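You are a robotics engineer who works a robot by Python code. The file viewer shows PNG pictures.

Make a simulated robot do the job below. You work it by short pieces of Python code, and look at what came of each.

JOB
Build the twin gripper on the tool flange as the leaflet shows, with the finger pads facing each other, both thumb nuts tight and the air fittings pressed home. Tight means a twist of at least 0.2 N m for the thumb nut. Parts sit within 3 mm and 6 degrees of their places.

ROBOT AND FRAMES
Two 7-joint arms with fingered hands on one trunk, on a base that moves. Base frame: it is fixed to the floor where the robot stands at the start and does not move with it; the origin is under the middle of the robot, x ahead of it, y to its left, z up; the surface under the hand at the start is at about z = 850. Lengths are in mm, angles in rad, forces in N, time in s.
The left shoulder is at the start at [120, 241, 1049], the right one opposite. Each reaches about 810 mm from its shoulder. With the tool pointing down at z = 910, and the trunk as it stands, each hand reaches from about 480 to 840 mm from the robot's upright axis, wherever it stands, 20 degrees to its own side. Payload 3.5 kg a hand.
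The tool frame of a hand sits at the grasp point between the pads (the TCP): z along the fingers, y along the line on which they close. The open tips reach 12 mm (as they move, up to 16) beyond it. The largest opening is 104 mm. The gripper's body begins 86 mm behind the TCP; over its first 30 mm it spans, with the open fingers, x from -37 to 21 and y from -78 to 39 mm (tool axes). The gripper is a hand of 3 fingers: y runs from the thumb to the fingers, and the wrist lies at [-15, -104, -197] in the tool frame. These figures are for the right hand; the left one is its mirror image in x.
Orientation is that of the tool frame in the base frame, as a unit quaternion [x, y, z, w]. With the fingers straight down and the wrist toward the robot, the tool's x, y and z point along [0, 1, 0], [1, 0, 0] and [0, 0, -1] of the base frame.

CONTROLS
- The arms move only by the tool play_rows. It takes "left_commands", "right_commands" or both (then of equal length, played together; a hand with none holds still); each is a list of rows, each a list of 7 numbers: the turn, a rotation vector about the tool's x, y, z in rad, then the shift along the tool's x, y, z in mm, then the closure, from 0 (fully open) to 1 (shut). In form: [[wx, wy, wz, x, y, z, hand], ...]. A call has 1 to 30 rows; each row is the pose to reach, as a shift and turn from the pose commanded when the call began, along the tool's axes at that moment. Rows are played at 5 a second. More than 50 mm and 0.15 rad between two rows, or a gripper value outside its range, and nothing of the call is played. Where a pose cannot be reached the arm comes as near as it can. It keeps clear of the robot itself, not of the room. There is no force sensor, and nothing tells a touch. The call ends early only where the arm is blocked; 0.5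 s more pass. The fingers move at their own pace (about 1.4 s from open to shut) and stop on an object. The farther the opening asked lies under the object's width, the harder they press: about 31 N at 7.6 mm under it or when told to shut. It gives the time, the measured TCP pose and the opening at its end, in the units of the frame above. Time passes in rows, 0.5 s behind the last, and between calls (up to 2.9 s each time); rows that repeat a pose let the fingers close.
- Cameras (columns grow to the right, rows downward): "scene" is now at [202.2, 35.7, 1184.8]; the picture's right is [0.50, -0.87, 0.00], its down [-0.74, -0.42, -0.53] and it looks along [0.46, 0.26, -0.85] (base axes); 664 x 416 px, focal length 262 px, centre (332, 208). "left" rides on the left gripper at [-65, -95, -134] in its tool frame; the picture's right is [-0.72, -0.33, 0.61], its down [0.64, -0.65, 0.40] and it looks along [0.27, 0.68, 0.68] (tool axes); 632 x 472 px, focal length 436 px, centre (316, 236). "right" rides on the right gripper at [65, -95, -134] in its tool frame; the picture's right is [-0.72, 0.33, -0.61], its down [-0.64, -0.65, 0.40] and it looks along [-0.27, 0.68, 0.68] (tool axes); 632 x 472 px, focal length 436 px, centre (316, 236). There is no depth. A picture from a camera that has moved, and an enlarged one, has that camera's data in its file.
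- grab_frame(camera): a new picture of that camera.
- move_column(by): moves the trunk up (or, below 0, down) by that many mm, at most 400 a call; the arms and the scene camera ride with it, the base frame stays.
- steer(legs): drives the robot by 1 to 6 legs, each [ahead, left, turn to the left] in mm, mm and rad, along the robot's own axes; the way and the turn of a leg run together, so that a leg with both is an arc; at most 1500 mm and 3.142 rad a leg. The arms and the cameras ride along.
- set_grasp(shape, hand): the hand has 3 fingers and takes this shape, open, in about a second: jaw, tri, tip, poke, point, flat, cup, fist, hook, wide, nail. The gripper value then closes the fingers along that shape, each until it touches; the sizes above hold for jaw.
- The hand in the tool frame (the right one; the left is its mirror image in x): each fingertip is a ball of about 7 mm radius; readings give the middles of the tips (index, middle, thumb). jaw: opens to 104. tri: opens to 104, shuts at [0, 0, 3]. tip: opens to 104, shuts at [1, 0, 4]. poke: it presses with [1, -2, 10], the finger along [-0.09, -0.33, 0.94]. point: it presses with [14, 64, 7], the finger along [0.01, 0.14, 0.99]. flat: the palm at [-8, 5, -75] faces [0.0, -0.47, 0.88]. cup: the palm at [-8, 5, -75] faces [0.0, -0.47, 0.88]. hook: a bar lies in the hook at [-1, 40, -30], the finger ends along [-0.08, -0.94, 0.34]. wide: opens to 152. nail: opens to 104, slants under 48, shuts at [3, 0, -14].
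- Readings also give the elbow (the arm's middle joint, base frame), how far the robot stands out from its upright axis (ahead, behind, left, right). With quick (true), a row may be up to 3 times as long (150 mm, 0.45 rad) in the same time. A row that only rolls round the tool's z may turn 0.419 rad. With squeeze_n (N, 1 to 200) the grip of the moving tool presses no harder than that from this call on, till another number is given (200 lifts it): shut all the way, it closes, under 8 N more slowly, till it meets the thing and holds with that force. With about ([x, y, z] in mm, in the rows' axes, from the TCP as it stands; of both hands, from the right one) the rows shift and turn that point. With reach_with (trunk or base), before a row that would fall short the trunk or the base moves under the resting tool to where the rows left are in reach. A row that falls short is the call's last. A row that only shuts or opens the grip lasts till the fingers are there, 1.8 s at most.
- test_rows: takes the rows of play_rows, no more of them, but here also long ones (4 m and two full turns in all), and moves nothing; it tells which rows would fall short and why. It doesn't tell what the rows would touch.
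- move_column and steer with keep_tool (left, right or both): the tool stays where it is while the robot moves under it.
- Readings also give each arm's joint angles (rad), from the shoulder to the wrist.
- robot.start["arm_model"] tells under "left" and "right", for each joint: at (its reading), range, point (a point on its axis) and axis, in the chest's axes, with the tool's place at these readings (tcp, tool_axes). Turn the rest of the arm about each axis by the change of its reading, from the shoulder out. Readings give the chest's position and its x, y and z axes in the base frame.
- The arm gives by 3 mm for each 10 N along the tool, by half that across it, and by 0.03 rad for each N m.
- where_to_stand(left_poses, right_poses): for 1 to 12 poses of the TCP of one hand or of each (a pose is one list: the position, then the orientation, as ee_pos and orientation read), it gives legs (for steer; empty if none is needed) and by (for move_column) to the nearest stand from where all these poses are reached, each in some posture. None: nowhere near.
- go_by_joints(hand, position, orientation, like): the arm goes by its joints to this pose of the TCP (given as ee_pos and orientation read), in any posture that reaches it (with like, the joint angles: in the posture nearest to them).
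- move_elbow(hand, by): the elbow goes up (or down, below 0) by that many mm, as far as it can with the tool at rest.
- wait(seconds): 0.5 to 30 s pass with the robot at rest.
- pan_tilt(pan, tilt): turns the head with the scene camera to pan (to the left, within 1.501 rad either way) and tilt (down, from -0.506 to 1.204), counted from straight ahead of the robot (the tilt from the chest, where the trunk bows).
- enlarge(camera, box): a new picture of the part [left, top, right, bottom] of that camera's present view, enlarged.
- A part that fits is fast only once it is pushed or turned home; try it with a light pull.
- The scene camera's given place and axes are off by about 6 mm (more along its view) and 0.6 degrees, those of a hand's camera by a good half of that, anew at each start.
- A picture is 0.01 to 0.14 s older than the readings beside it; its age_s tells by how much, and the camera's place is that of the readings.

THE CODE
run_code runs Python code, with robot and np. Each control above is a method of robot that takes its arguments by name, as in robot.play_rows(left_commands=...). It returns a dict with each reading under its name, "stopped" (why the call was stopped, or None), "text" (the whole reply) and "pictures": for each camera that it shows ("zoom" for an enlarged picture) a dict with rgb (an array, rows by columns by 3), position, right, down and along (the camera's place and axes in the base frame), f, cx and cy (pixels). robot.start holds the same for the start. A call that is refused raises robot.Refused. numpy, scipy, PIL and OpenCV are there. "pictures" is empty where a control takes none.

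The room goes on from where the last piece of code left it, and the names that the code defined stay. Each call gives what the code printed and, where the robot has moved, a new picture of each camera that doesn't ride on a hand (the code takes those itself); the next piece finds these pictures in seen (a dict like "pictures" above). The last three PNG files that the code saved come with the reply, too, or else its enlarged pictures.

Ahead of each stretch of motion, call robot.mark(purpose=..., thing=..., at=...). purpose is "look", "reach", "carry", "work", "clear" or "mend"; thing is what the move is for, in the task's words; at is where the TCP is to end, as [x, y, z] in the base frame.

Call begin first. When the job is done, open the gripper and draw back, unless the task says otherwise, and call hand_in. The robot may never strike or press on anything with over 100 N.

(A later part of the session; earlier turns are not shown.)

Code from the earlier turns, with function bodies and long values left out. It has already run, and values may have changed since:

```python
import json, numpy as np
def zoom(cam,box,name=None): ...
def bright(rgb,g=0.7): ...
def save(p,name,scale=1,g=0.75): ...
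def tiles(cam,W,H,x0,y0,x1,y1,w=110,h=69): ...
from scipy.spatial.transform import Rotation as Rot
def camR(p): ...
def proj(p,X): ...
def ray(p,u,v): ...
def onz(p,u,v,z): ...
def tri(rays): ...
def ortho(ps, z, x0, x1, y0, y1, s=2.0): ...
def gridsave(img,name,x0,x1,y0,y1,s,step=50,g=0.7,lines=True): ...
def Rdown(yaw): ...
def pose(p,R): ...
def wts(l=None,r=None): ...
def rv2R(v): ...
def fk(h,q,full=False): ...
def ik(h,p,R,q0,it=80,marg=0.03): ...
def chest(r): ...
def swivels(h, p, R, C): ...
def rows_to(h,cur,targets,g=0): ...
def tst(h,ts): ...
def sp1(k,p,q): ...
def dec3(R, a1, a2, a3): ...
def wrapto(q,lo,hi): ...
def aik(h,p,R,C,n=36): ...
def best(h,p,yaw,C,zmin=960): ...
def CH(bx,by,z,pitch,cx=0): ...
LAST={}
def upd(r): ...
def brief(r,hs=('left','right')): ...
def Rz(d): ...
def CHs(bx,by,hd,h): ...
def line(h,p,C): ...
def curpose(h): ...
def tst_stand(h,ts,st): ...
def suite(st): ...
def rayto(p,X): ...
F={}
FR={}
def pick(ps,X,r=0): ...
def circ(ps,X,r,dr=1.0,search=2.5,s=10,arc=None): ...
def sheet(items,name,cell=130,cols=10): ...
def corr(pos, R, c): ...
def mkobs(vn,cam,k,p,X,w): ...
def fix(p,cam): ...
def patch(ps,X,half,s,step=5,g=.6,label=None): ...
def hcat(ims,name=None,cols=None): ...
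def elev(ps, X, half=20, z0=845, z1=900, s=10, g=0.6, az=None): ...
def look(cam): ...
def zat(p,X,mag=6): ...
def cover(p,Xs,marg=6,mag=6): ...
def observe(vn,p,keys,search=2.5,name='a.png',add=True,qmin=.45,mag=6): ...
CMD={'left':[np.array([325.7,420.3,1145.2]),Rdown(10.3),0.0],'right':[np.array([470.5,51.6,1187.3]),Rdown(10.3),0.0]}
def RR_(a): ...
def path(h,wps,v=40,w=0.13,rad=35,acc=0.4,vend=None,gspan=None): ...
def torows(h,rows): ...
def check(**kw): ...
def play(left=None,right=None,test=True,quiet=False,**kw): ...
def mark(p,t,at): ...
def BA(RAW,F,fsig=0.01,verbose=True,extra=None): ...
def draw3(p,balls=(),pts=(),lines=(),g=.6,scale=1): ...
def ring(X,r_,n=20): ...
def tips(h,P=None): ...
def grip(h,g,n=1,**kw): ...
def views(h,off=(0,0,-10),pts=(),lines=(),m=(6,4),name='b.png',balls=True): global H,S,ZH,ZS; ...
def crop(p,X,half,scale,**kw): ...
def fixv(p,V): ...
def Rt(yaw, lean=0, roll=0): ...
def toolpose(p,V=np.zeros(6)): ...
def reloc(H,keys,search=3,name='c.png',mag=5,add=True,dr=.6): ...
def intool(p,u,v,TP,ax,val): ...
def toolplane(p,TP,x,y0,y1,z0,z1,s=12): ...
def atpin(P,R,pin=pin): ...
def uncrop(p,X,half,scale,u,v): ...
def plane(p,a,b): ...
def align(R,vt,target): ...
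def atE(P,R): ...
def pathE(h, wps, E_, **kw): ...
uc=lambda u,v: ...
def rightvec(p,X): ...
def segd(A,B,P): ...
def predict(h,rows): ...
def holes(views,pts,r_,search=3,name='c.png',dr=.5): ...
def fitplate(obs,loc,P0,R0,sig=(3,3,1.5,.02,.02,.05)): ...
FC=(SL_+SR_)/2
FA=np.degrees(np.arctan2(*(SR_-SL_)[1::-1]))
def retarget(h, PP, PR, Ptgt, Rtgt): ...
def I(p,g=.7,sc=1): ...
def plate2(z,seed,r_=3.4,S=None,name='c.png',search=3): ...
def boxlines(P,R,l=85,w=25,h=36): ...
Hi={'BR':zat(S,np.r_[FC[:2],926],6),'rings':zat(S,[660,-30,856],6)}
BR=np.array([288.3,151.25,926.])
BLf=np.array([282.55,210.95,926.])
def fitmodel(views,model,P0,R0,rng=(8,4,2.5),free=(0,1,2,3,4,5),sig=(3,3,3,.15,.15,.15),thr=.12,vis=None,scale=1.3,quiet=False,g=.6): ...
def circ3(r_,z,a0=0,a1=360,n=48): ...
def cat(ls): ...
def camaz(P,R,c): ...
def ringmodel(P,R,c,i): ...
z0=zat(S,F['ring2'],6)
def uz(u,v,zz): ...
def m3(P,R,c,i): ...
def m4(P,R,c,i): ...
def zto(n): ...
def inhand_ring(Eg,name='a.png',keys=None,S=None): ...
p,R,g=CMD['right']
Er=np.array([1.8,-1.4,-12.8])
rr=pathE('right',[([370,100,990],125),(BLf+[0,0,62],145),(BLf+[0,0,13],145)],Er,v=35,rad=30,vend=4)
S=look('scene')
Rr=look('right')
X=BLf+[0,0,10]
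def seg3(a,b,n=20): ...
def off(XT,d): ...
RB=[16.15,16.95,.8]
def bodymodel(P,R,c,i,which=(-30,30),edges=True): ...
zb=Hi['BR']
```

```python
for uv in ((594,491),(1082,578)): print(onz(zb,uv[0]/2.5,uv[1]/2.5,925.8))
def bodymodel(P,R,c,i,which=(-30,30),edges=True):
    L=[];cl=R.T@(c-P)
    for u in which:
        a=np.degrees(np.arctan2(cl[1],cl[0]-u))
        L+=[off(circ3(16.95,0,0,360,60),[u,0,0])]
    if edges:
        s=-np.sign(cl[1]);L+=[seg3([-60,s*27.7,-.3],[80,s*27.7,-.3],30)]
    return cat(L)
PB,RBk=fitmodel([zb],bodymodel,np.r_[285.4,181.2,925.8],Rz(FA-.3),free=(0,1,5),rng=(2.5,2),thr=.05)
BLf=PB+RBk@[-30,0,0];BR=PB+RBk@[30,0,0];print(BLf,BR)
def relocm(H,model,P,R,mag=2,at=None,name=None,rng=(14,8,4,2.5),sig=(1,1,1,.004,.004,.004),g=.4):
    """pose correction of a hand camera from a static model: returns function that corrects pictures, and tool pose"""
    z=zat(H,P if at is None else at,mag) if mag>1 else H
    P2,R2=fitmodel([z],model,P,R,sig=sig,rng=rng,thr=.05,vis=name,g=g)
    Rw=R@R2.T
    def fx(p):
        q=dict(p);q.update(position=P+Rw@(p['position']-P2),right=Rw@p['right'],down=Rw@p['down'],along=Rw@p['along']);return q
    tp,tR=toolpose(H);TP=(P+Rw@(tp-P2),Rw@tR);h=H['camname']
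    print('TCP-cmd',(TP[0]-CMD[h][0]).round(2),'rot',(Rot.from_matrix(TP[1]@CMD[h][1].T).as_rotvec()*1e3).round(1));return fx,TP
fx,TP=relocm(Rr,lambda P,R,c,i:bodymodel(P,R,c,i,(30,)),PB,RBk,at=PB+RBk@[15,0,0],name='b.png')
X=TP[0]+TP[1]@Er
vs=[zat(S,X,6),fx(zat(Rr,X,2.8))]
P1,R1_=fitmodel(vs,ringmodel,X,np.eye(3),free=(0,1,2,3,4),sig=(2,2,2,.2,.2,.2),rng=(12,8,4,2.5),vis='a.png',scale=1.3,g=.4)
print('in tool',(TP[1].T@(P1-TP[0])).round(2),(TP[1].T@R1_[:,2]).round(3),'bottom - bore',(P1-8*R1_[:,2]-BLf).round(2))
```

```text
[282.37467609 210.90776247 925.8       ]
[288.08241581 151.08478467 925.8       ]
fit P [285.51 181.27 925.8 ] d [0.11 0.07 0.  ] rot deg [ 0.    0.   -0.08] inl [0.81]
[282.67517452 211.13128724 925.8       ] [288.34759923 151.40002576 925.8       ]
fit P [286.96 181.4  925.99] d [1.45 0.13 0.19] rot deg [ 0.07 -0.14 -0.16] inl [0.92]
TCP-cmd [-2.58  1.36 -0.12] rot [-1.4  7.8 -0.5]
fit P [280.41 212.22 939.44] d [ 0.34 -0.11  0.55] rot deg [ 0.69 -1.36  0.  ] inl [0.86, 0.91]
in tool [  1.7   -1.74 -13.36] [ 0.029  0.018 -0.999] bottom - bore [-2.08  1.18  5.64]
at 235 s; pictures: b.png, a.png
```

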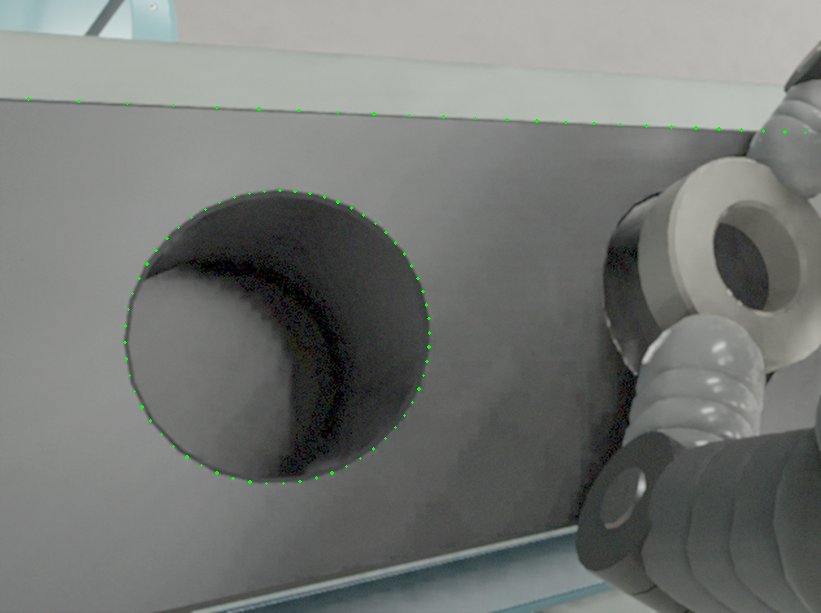

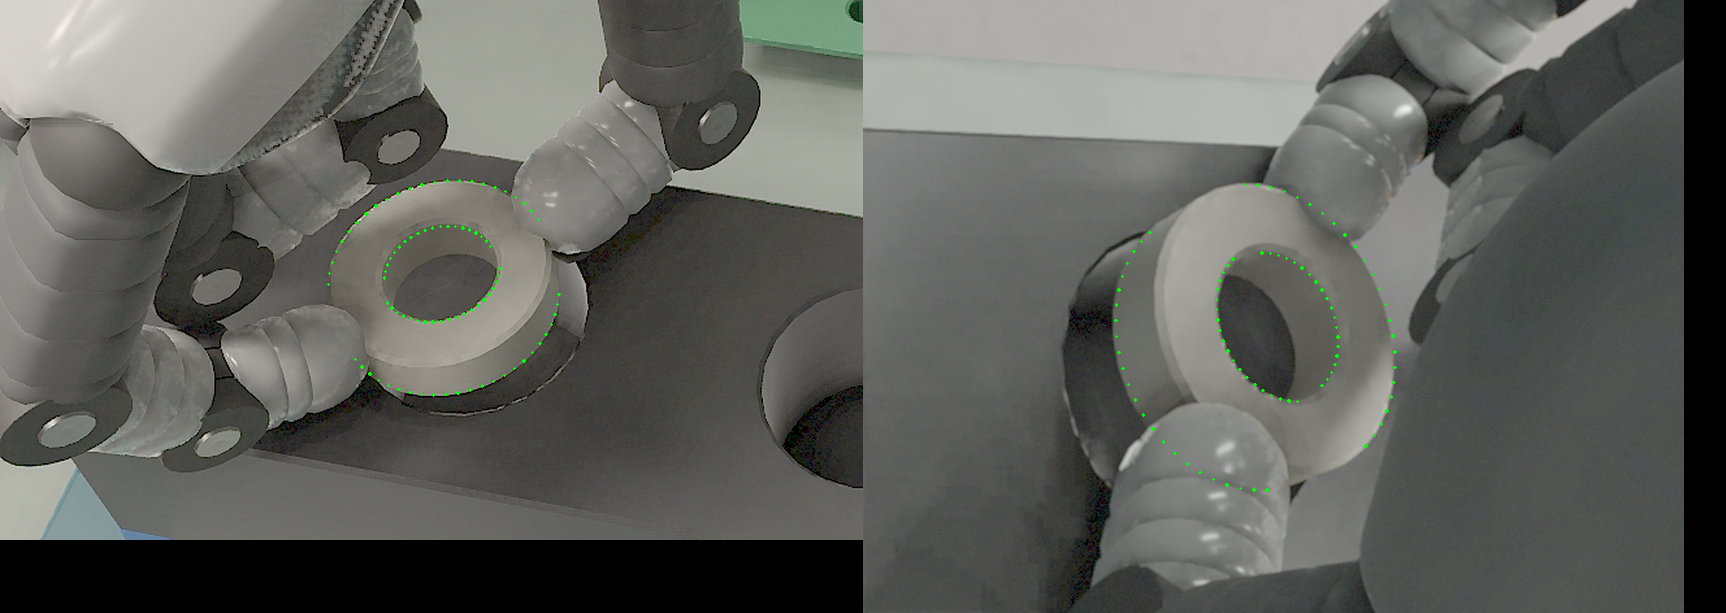

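```python
def ring_vs_bore(B_,u_other,Er,name='a.png'):
    S=look('scene');Rr=look('right')
    fx,TP=relocm(Rr,lambda P,R,c,i:bodymodel(P,R,c,i,u_other),PB,RBk,at=PB+RBk@[u_other[0]/2,0,0])
    X=TP[0]+TP[1]@Er
    vs=[zat(S,X,6),fx(zat(Rr,X,2.8))]
    P1,R1_=fitmodel(vs,ringmodel,X,np.eye(3),free=(0,1,2,3,4),sig=(2,2,2,.2,.2,.2),rng=(12,8,4,2.5),vis=name,scale=1.3,g=.4)
    e=P1-8*R1_[:,2]-B_
    print('in tool',(TP[1].T@(P1-TP[0])).round(2),(TP[1].T@R1_[:,2]).round(3),'bottom - bore',e.round(2));return e,P1,R1_
p,R,g=CMD['right'];Bc=P1-8*R1_[:,2]
play(right=pathE('right',[(Bc+[2.1,-1.2,-4.3],rv2R(np.radians([-.5,1.,0]))@R)],R.T@(Bc-p),v=3))
e,P1,R1_=ring_vs_bore(BLf,(30,),Er)
```

```text
t=236.0 n=4 right cmd [284.4 212.  921.9] err [ 1.7 -0.3 -0.5] rot [ 3. -2. -1.] gap 24.0 tips [[3.3, 19.0, -13.3], [-8.6, -4.6, -56.0], [2.1, -21.7, -15.3]] elbow [392.8, -100.8, 1035.5] q [1.836, 0.075, -1.269, 1.616, 2.026, -1.414, -0.775]
{"right joints allow a turn about the tool's z of": [3.491, -1.396]}
fit P [288.38 180.69 927.16] d [ 2.87 -0.58  1.36] rot deg [ 0.04 -0.1  -0.15] inl [0.93]
TCP-cmd [-1.93  0.82 -0.34] rot [ 2.5  0.9 -0.4]
fit P [283.22 210.42 934.95] d [ 0.36 -0.17  0.62] rot deg [ 0.54 -0.44  0.  ] inl [0.9, 0.93]
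in tool [  1.74  -1.79 -13.42] [ 0.028  0.012 -1.   ] bottom - bore [ 0.61 -0.63  1.15]
at 236 s; pictures: scene, a.png
```

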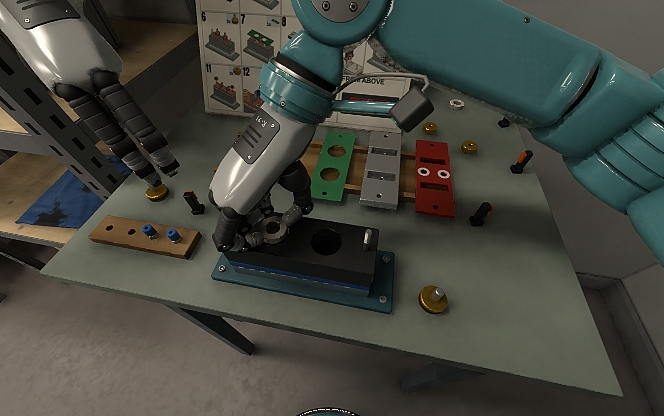

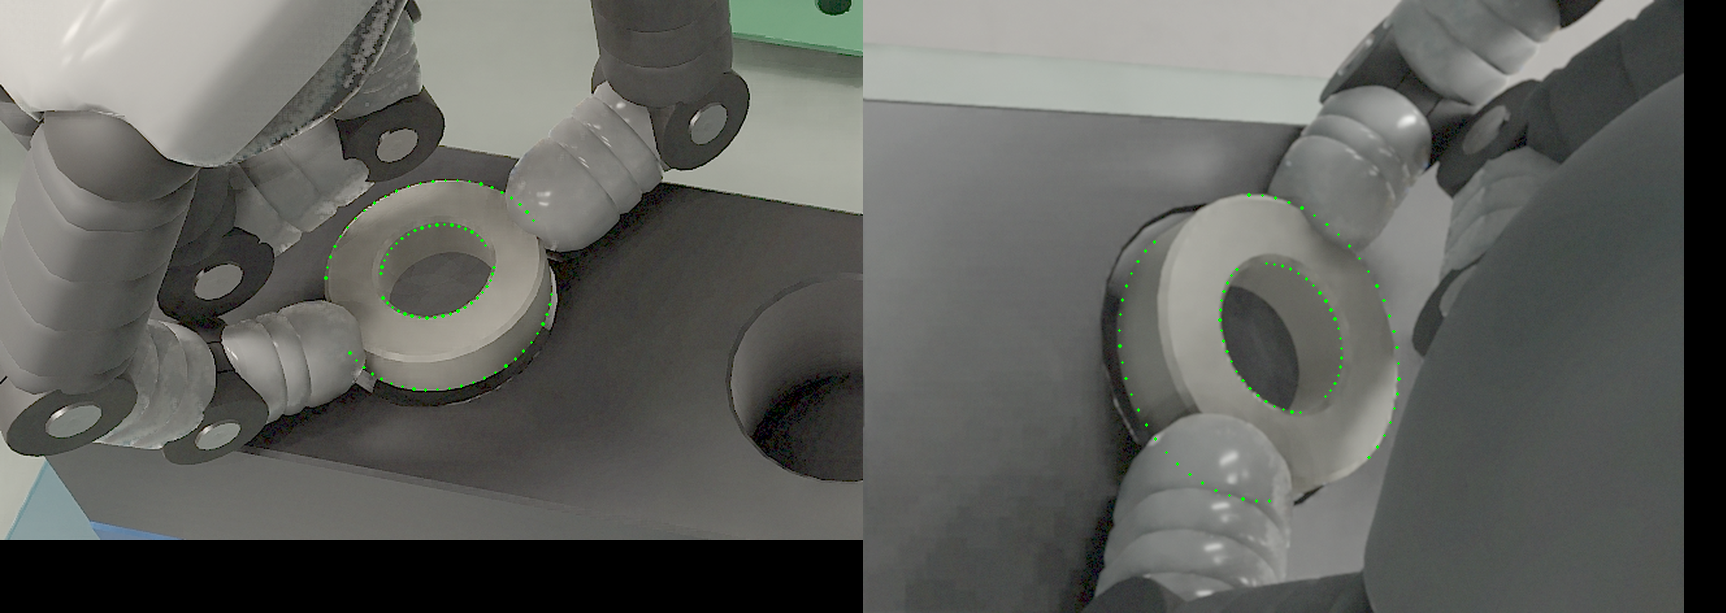

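```python
p,R,g=CMD['right']
play(right=[(p+[-.5,.5,-.8],R,1),(p+[-.5,.5,-1.7],R,1)],test=False)
e,P1,R1_=ring_vs_bore(BLf,(30,),Er)
```

```text
t=236.5 n=2 right cmd [283.9 212.5 920.2] err [ 0.2 -0.3  1.6] rot [ 5. -1. -1.] gap 23.7 tips [[3.3, 19.0, -13.3], [-8.6, -4.6, -56.0], [2.1, -21.7, -15.3]] elbow [392.8, -100.8, 1035.5] q [1.834, 0.075, -1.269, 1.618, 2.025, -1.412, -0.777]
{"right joints allow a turn about the tool's z of": [3.491, -1.396]}
fit P [285.61 181.47 925.92] d [0.1  0.21 0.12] rot deg [ 0.04 -0.12 -0.11] inl [0.93]
TCP-cmd [-1.77  0.48  0.73] rot [2.6 1.6 0.4]
fit P [282.97 210.59 934.34] d [ 0.43 -0.17  0.64] rot deg [ 0.52 -0.56  0.  ] inl [0.91, 0.93]
in tool [  1.7   -1.84 -13.45] [ 0.029  0.015 -0.999] bottom - bore [ 0.37 -0.47  0.54]
at 237 s; pictures: scene, a.png
```

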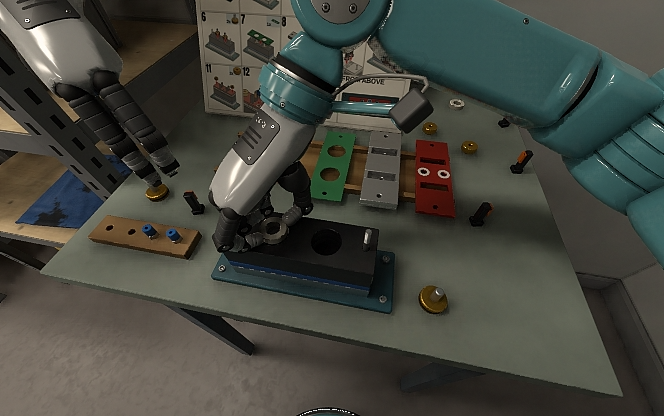

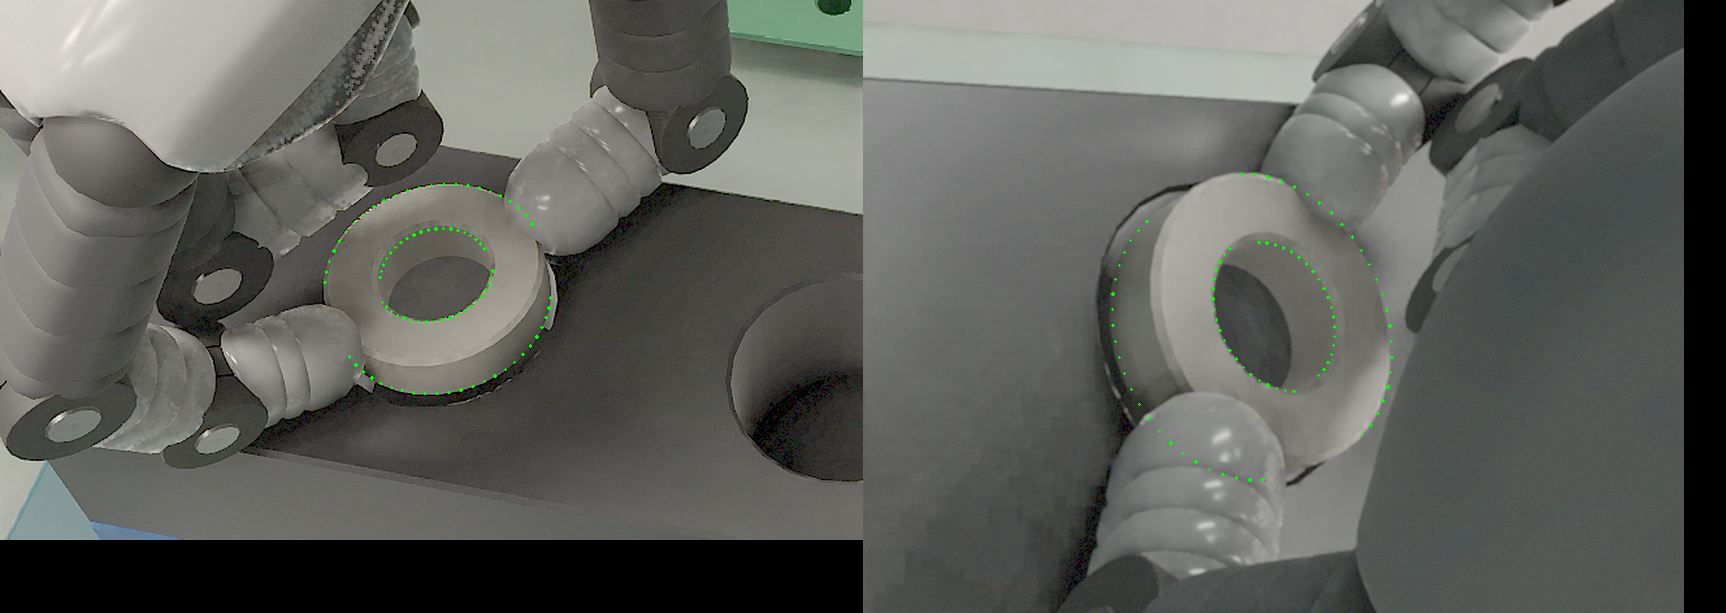

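```python
p,R,g=CMD['right']
mark('clear','white ring',p+[0,0,55])
play(right=[(p+[-.2,.2,0],R,.62),(p+[-.2,.2,0],R,.62)],test=False)
S=look('scene');Rr=look('right')
hcat([I(zat(S,BLf,5),.4),I(zat(Rr,BLf,2),.4)],'a.png')
```

```text
t=238.2 n=2 right cmd [283.7 212.7 920.2] err [ 0.7  0.6 -0.1] rot [ 3. -2. -1.] gap 39.8 tips [[1.9, 25.0, -15.2], [-9.0, -4.2, -49.8], [0.6, -27.5, -16.1]] elbow [390.8, -99.9, 1033.8] q [1.834, 0.073, -1.271, 1.616, 2.021, -1.41, -0.775]
{"right joints allow a turn about the tool's z of": [3.491, -1.396]}
at 238 s; pictures: scene, a.png
```

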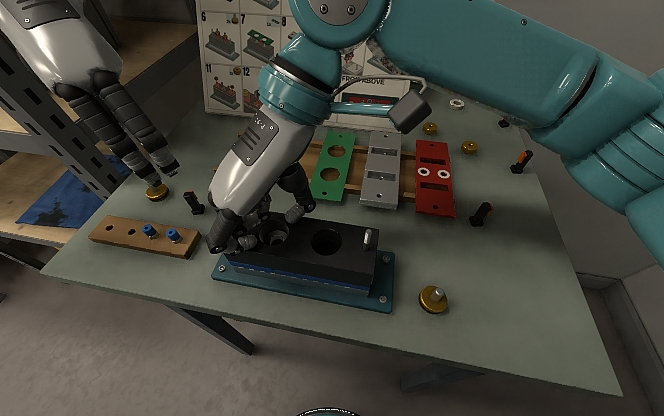

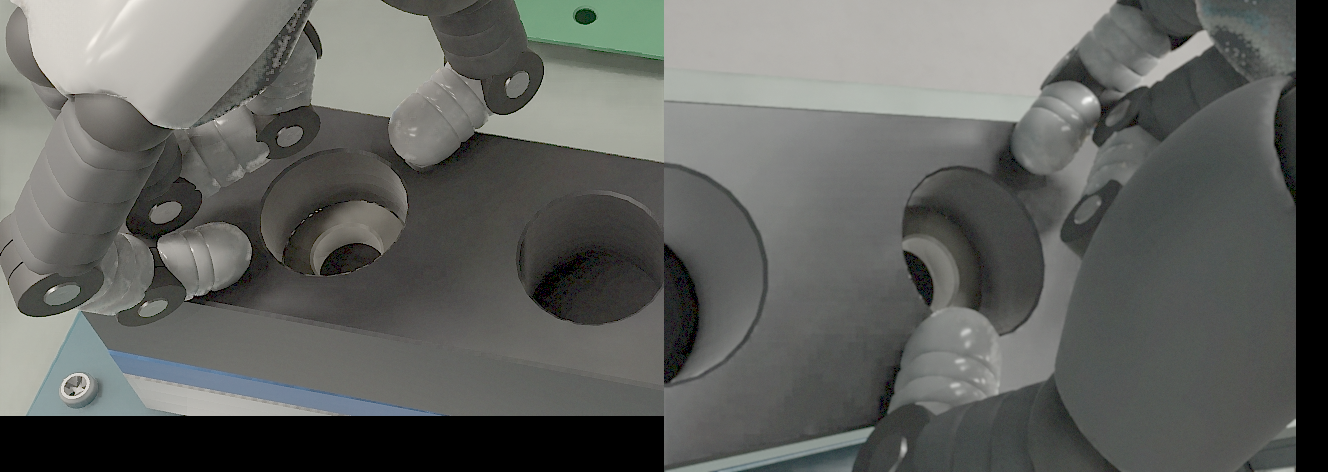

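```python
z=zat(S,BLf,6)
hcat([draw3(z,pts=ring(BLf*[1,1,0]+[0,0,906],15.3,40)+ring(BLf*[1,1,0]+[0,0,906],8.3,24),g=.4,scale=1.4),draw3(fx(zat(Rr,BLf,3)),pts=ring(BLf*[1,1,0]+[0,0,906],15.3,40)+ring(BLf*[1,1,0]+[0,0,906],8.3,24),g=.4,scale=1.3)],'a.png')
R2=np.array([744.55,-3.5,856.5])
print(line('right',R2-[0,0,14],chest(LAST)))
p,R,g=CMD['right']
for yw in (5,15,25):
    Rp=Rdown(yw);Pg=R2-Rp@np.array([1.8,-1.1,-13.])
    rr=path('right',[(p+[0,0,55],None,.6),([400,90,975],110),([620,-30,930],35),(Pg+[0,0,25],Rp)],v=42,w=.14,rad=30)
    predict('right',rr);print(yw,len(rr),check(right=rr+[(Pg,Rp,.6)]))
```

```text
..........36|663..........
min clear post/leaflet/stud, elbow z [ 323.   22.   58. 1044.] end q [ 1.89  0.28 -1.48  0.69  1.18 -1.09  0.58] elbow [ 397. -161. 1046.]
5 21 ['every row is in reach']
min clear post/leaflet/stud, elbow z [ 323.   40.   58. 1044.] end q [ 1.88  0.29 -1.45  0.66  1.28 -1.04  0.33] elbow [ 397. -166. 1044.]
15 21 ['every row is in reach']
min clear post/leaflet/stud, elbow z [ 323.   60.   58. 1043.] end q [ 1.87  0.28 -1.39  0.57  1.4  -1.02  0.03] elbow [ 397. -161. 1043.]
25 21 ['every row is in reach']
at 238 s; pictures: scene, a.png
```

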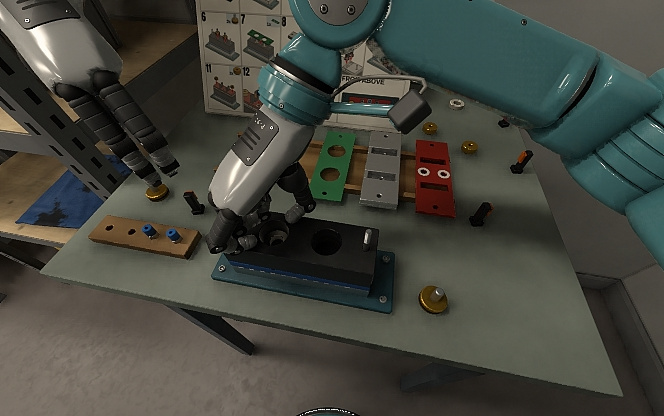

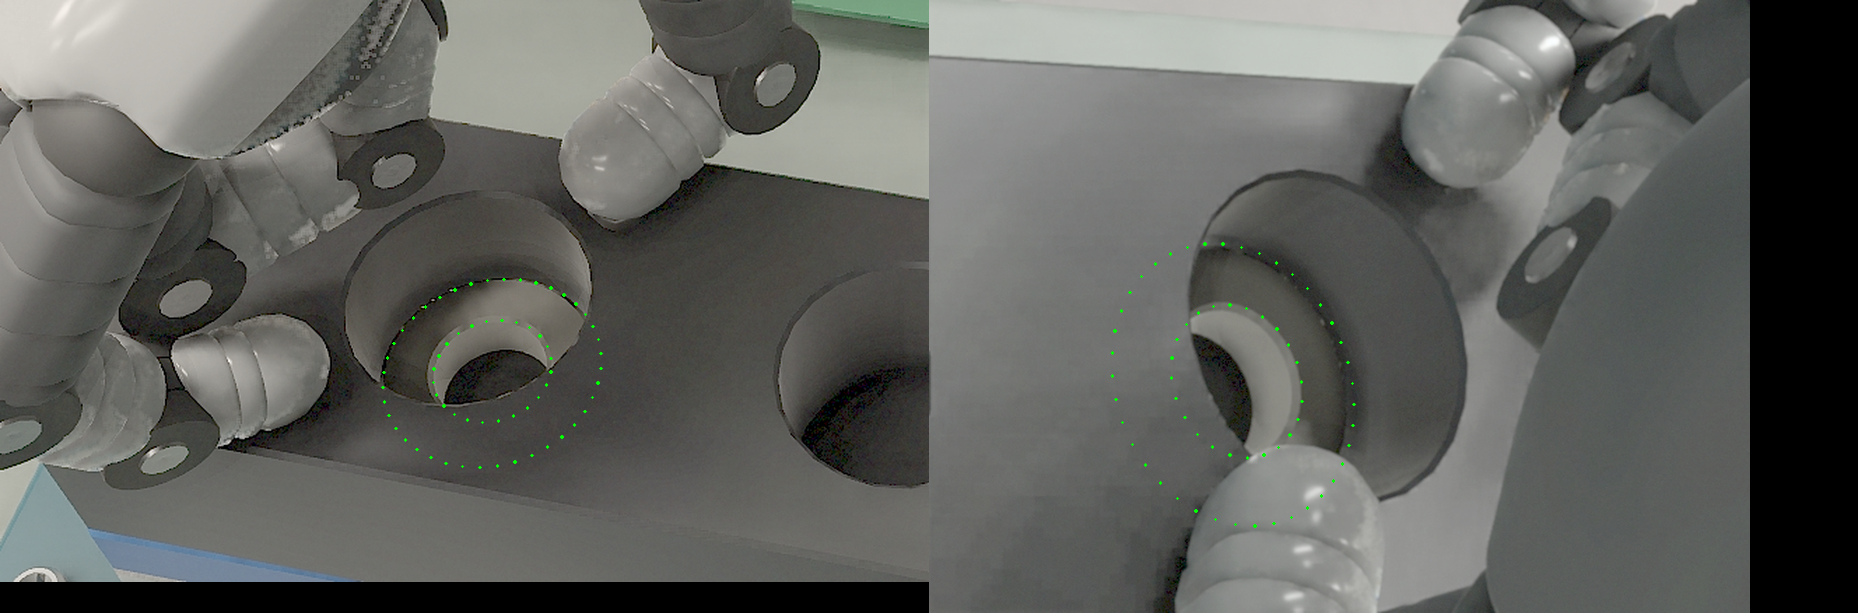

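```python
print('wall foot',onz(z0,430/1.3,150/1.3,848.7))
Rp=Rdown(22);Pg=R2-Rp@np.array([1.3,-0.9,-13.])
rr=path('right',[(p+[0,0,55],None,.6),([400,90,975],110),([620,-30,925],38),(Pg+[0,0,45],Rp),(Pg+[0,0,18],Rp)],v=42,w=.14,rad=30,vend=6)
predict('right',rr)
assert onz(z0,430/1.3,150/1.3,848.7)[0]>830
mark('reach','white ring',Pg)
play(right=rr,squeeze_n=200)
S=look('scene');Rr=look('right')
V,TP=reloc(Rr,['ring2','nut1'],search=5)
t=tips('right',TP);print(t,TP[0])
vs=[zat(S,R2+[0,0,15],6),fixv(zat(Rr,R2+[0,0,10],2.2),V)]
hcat([draw3(v,balls=[(t[0],7),(t[2],7)],pts=ring(R2,15.5),scale=1.3) for v in vs],'a.png')
```

```text
wall foot [830.99994721  -4.57965423 848.7       ]
min clear post/leaflet/stud, elbow z [ 323.   53.   58. 1039.] end q [ 1.86  0.29 -1.41  0.61  1.36 -1.01  0.13] elbow [ 397. -165. 1039.]
t=243.3 n=23 right cmd [745.9  -4.4 861.5] err [0.9 1.  1.6] rot [-3.  2. -1.] gap 41.3 tips [[1.6, 27.9, -14.0], [-9.3, -3.8, -47.1], [1.1, -29.1, -15.4]] elbow [397.0, -159.4, 1041.6] q [1.85, 0.269, -1.368, 0.581, 1.325, -1.026, 0.113]
{"right joints allow a turn about the tool's z of": [0.698, -0.175]}
reloc n 1 V [-0.91  1.09 -0.24 -0.17 -0.14  0.02] res [0.03] TCP-cmd [ 1.04  1.18 -0.32] rot [-3.7  1.6 -0.8]
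[array([772.20639714,   8.7789369 , 875.09647723]), array([746.93293543, -13.05910852, 908.31788457]), array([719.52999245, -12.99171803, 876.66011815])] [746.9065156   -3.18912857 861.18060847]
at 243 s; pictures: scene, c.png, a.png
```

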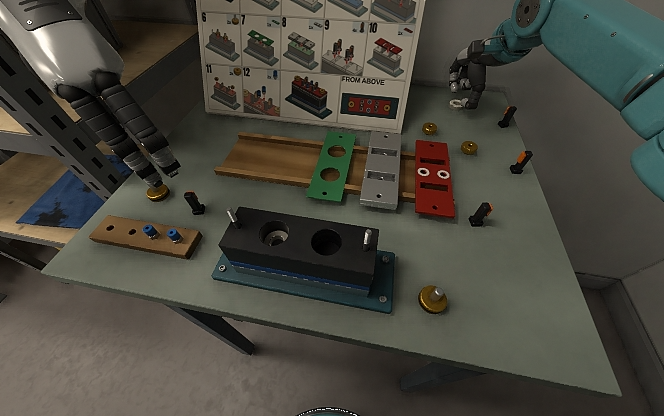

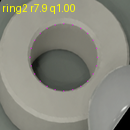

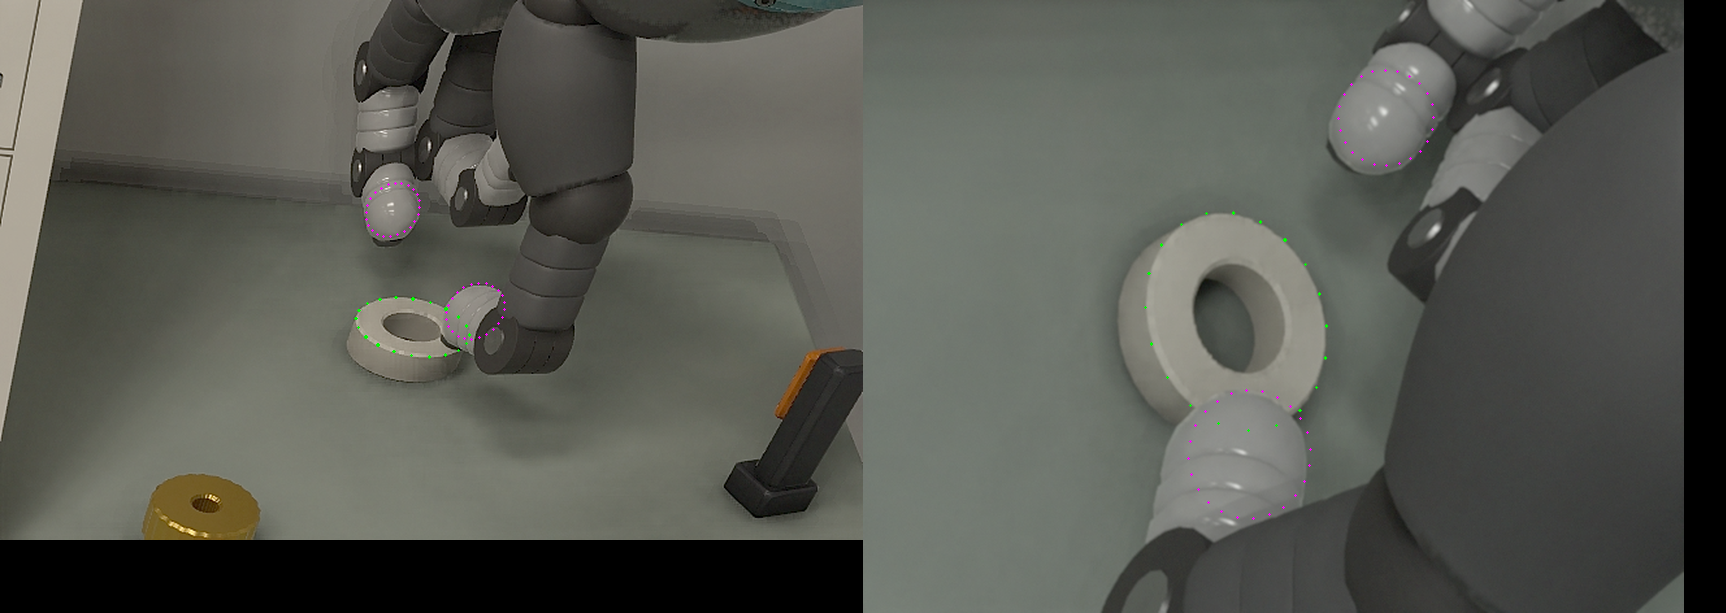

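```python
def ring_tool(Eg):
    Rr=look('right');TP=toolpose(Rr);X=TP[0]+TP[1]@Eg
    P1,R1_=fitmodel([zat(Rr,X,2.8)],ringmodel,X,zto(-TP[1][:,2]),free=(0,1,2),sig=(3,3,3,.2,.2,.2),rng=(14,8,4,2.5),quiet=True)
    c=Rr['position'];P1=c+(P1-c)*1.0175;return TP[1].T@(P1-TP[0])
E=ring_tool(TP[1].T@(R2-TP[0]));print('ring in tool',E,TP[1].T@(R2-TP[0]))
E=(E+TP[1].T@(R2-TP[0]))/2
p,R,g=CMD['right'];d=R@(E-np.array([1.8,-1.1,-13.4]));print(d)
play(right=path('right',[(p+d*[1,1,.55],None),(p+d,None)],v=8,rad=3,vend=1.5))
print('ring in tool',ring_tool(np.array([1.8,-1.1,-13])))
```

```text
ring in tool [-0.61700748 -0.4914089   6.99440134] [ 0.6063047  -2.28850138  4.68540911]
[  0.40745481  -1.78251177 -19.23990523]
t=244.8 n=6 right cmd [746.3  -6.2 842.3] err [1.7 0.7 1.9] rot [-2.  1. -1.] gap 41.7 tips [[1.6, 27.9, -14.0], [-9.3, -3.8, -47.1], [1.1, -29.1, -15.4]] elbow [399.0, -160.1, 1031.4] q [1.815, 0.276, -1.365, 0.585, 1.312, -0.995, 0.113]
{"right joints allow a turn about the tool's z of": [0.698, -0.175]}
ring in tool [  1.84871078  -0.72030883 -12.85314476]
at 245 s; pictures: scene, 1160_zoom.png, 1164_zoom.png
```

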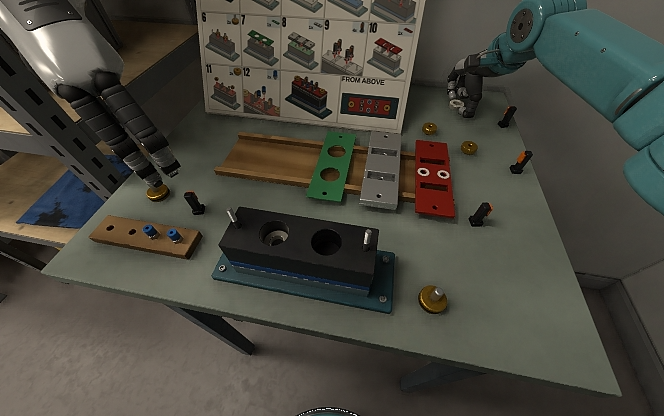

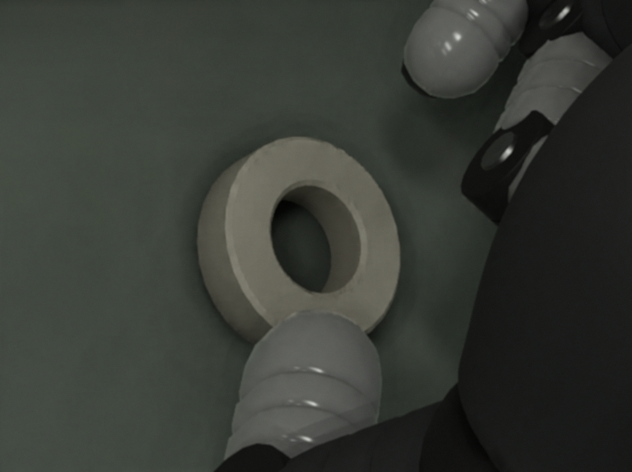

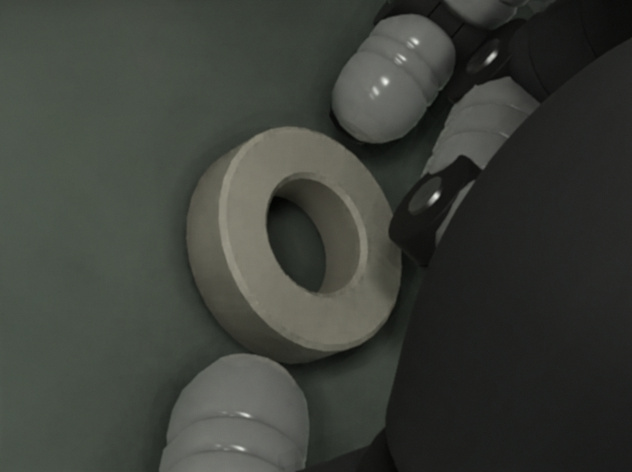

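```python
p,R,g=CMD['right'];p2=p+[0,0,-.4]
play(right=[(p2,R,1),(p2,R,1),(p2,R,1)],test=False,squeeze_n=5)
print(ring_tool(np.array([1.8,-1.1,-13])))
mark('carry','white ring',BR+[0,0,-5])
play(right=path('right',[(p2+[0,0,28],None)],v=8))
print(ring_tool(np.array([1.8,-1.1,-13])));inhand_ring(Er,'a.png');
```

```text
t=246.3 n=3 right cmd [746.3  -6.2 841.9] err [ 1.1 -0.3  2. ] rot [-2.  1. -1.] gap 25.7 tips [[2.4, 19.2, -14.2], [-8.7, -4.4, -51.6], [2.0, -21.2, -15.5]] elbow [398.9, -165.1, 1028.8] q [1.813, 0.283, -1.367, 0.602, 1.309, -0.997, 0.124]
{"right joints allow a turn about the tool's z of": [0.698, -0.175]}
[  2.21885002  -0.95674408 -13.55370097]
t=247.8 n=6 right cmd [746.3  -6.2 869.9] err [-0.4  1.1  0.2] rot [-2.  1. -1.] gap 25.5 tips [[3.4, 17.6, -14.5], [-9.0, -3.9, -56.4], [2.0, -21.2, -15.5]] elbow [397.0, -160.6, 1044.2] q [1.859, 0.271, -1.347, 0.578, 1.312, -1.045, 0.106]
{"right joints allow a turn about the tool's z of": [0.698, -0.175]}
[  2.29629883  -0.31813379 -12.95320648]
fit P [743.83  -2.49 886.34] d [-1.83  1.39  3.17] rot deg [-1.13  2.17  0.  ] inl [0.92]
in tool [  3.77  -2.58 -15.97] [ 0.004  0.043 -0.999] t 247.8
at 248 s; pictures: scene, a.png
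```

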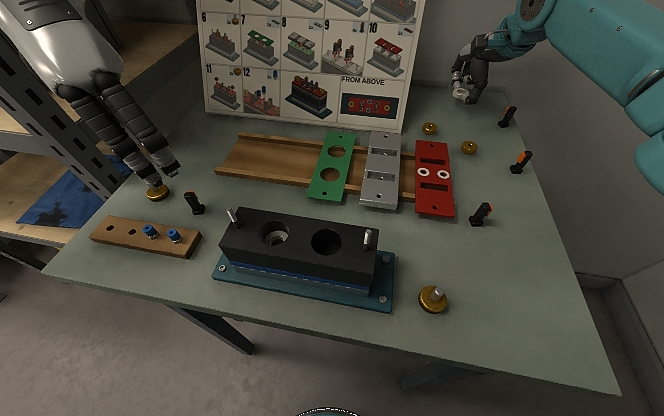

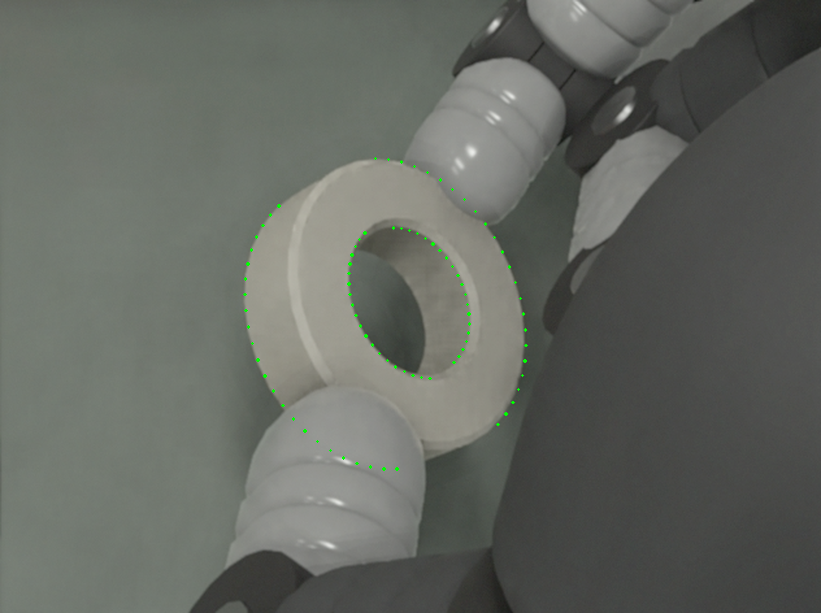

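```python
Er=np.array([2.4,-1.0,-13.4])
p,R,g=CMD['right'];E0=p+R@Er;c_=np.array([1.8,-1.0,0])
rr=pathE('right',[(E0+[-10,0,45],None),([620,-30,950],40),([390,70,990],118),(BR+c_+[0,0,62],145),(BR+c_+[0,0,13],145)],Er,v=40,w=.14,rad=30,vend=4)
predict('right',rr)
play(right=rr)
e,P1,R1_=ring_vs_bore(BR,(30,),Er)
Rr=look('right');save(Rr,'b.png',1,.5)
```

```text
min clear post/leaflet/stud, elbow z [ 383.   57.   40. 1025.] end q [ 1.79  0.26 -1.2   1.81  2.03 -1.46 -0.75] elbow [ 396. -157. 1025.]
t=253.0 n=24 right cmd [290.7 152.9 925.4] err [0.5 0.7 1. ] rot [ 5. -2.  0.] gap 24.5 tips [[2.0, 19.4, -13.8], [-8.5, -3.0, -57.5], [2.0, -22.1, -14.4]] elbow [394.4, -158.1, 1034.8] q [1.827, 0.267, -1.243, 1.813, 2.065, -1.421, -0.768]
{"right joints allow a turn about the tool's z of": [4.014, -2.443]}
fit P [288.13 183.92 927.8 ] d [2.62 2.65 2.  ] rot deg [ 7.76 -0.11 -3.52] inl [0.72]
TCP-cmd [-0.66 -1.83  2.5 ] rot [-132.1    3.1   62.6]
fit P [289.81 149.68 942.19] d [ 0.18 -0.65  0.67] rot deg [-6.97 -0.82  0.  ] inl [0.39, 0.91]
in tool [  2.93  -1.53 -13.98] [ 0.016  0.006 -1.   ] bottom - bore [ 1.58 -2.69  8.45]
at 253 s; pictures: scene, a.png, b.png
```

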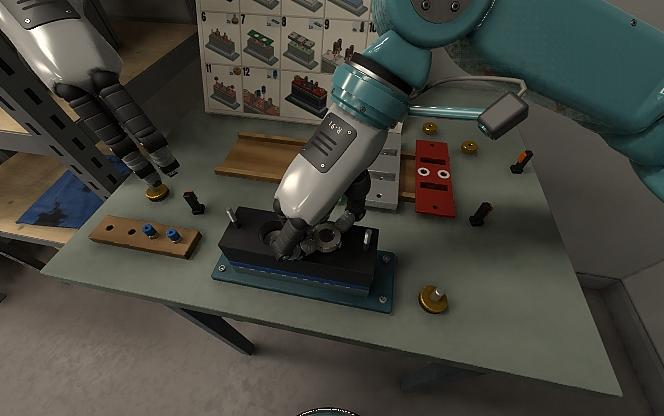

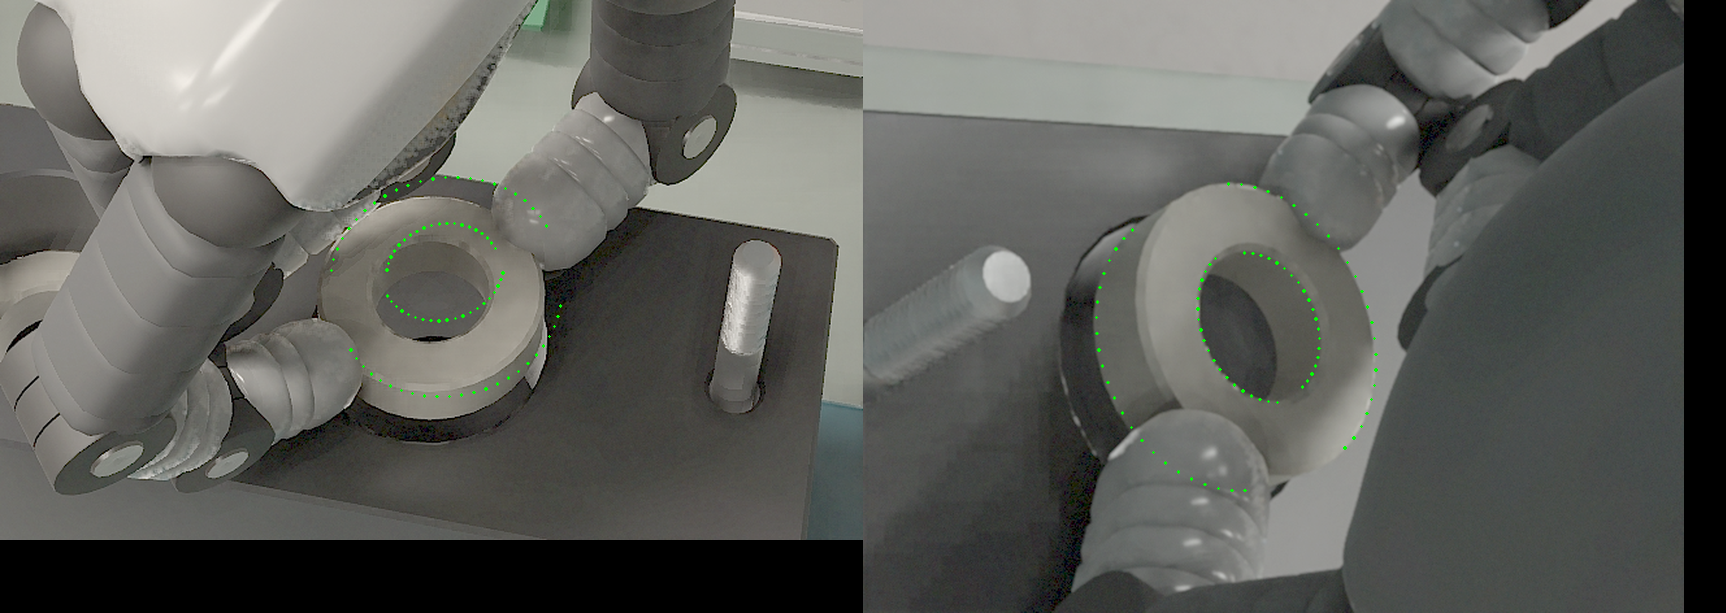

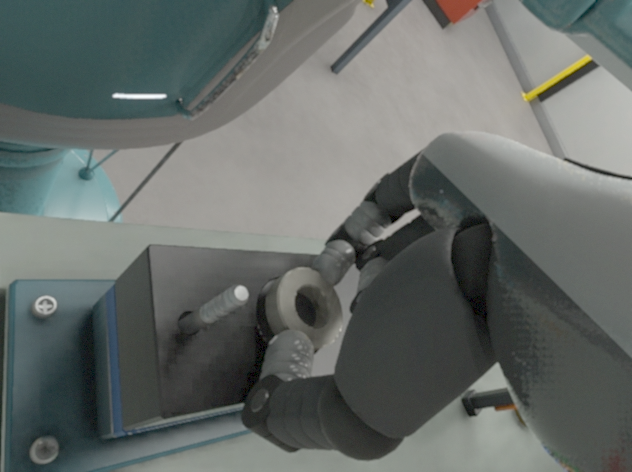

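```python
def ring_vs_bore2(B_,Er,name='a.png'):
    S=look('scene');Rr=look('right')
    V,TP=reloc(Rr,['st_r','sc3','sc4'],search=4)
    X=TP[0]+TP[1]@Er
    vs=[zat(S,X,6),fixv(zat(Rr,X,2.8),V)]
    P1,R1_=fitmodel(vs,ringmodel,X,np.eye(3),free=(0,1,2,3,4),sig=(2,2,2,.2,.2,.2),rng=(12,8,4,2.5),vis=name,scale=1.3,g=.4)
    e=P1-8*R1_[:,2]-B_
    print('in tool',(TP[1].T@(P1-TP[0])).round(2),(TP[1].T@R1_[:,2]).round(3),'bottom - bore',e.round(2));return e,P1,R1_
e,P1,R1_=ring_vs_bore2(BR,Er)
```

```text
reloc n 3 V [-0.62 -1.6   2.02  0.48 -0.21 -0.  ] res [0.06 0.33 0.31] TCP-cmd [-2.35  1.08 -0.7 ] rot [3.2 1.3 1.6]
fit P [288.07 150.59 938.88] d [ 0.25 -0.85  0.79] rot deg [ 0.53 -0.85  0.  ] inl [0.82, 0.9]
in tool [  2.95  -1.69 -14.2 ] [ 0.014  0.01  -1.   ] bottom - bore [-0.16 -0.74  5.09]
at 253 s; pictures: c.png, a.png
```

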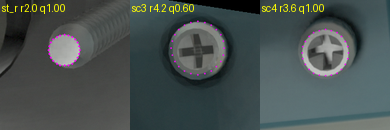

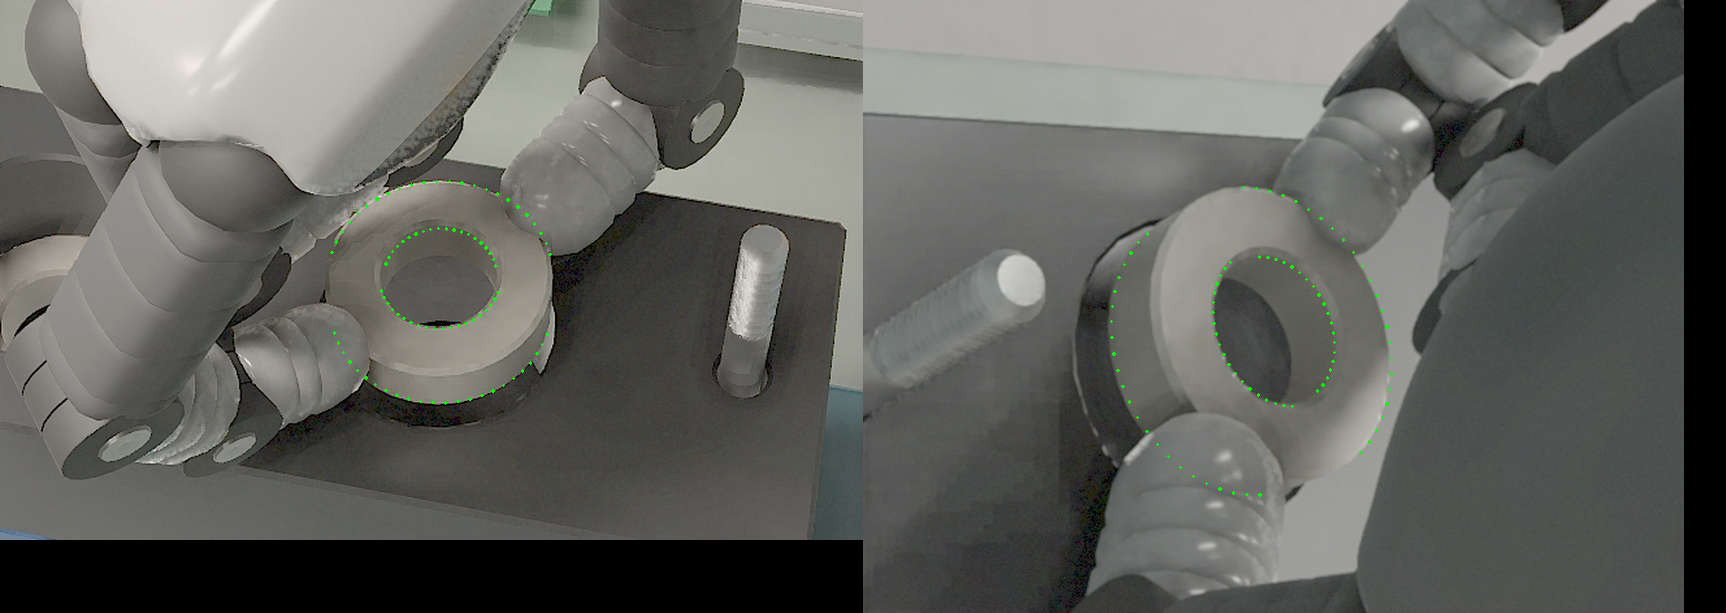

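```python
p,R,g=CMD['right']
play(right=path('right',[(p+[.1,.6,-4.4],None)],v=3))
e,P1,R1_=ring_vs_bore2(BR,Er)
```

```text
t=254.1 n=4 right cmd [290.8 153.5 921. ] err [-0.8  0.3  0.4] rot [ 5. -2.  0.] gap 24.5 tips [[2.0, 19.4, -13.8], [-8.5, -3.0, -57.5], [2.0, -22.1, -14.4]] elbow [395.3, -159.0, 1032.9] q [1.82, 0.269, -1.246, 1.815, 2.056, -1.417, -0.771]
{"right joints allow a turn about the tool's z of": [3.84, -2.443]}
reloc n 3 V [ 0.48 -1.21  1.89  0.47 -0.1  -0.06] res [0.09 0.25 0.4 ] TCP-cmd [-1.73  0.81 -0.52] rot [3.9 1.3 1.2]
fit P [288.88 150.85 934.73] d [ 0.35 -0.91  0.86] rot deg [ 0.54 -0.45  0.  ] inl [0.74, 0.92]
in tool [  2.94  -1.8  -14.26] [ 0.01   0.004 -1.   ] bottom - bore [ 0.6  -0.48  0.93]
at 254 s; pictures: scene, c.png, a.png
```

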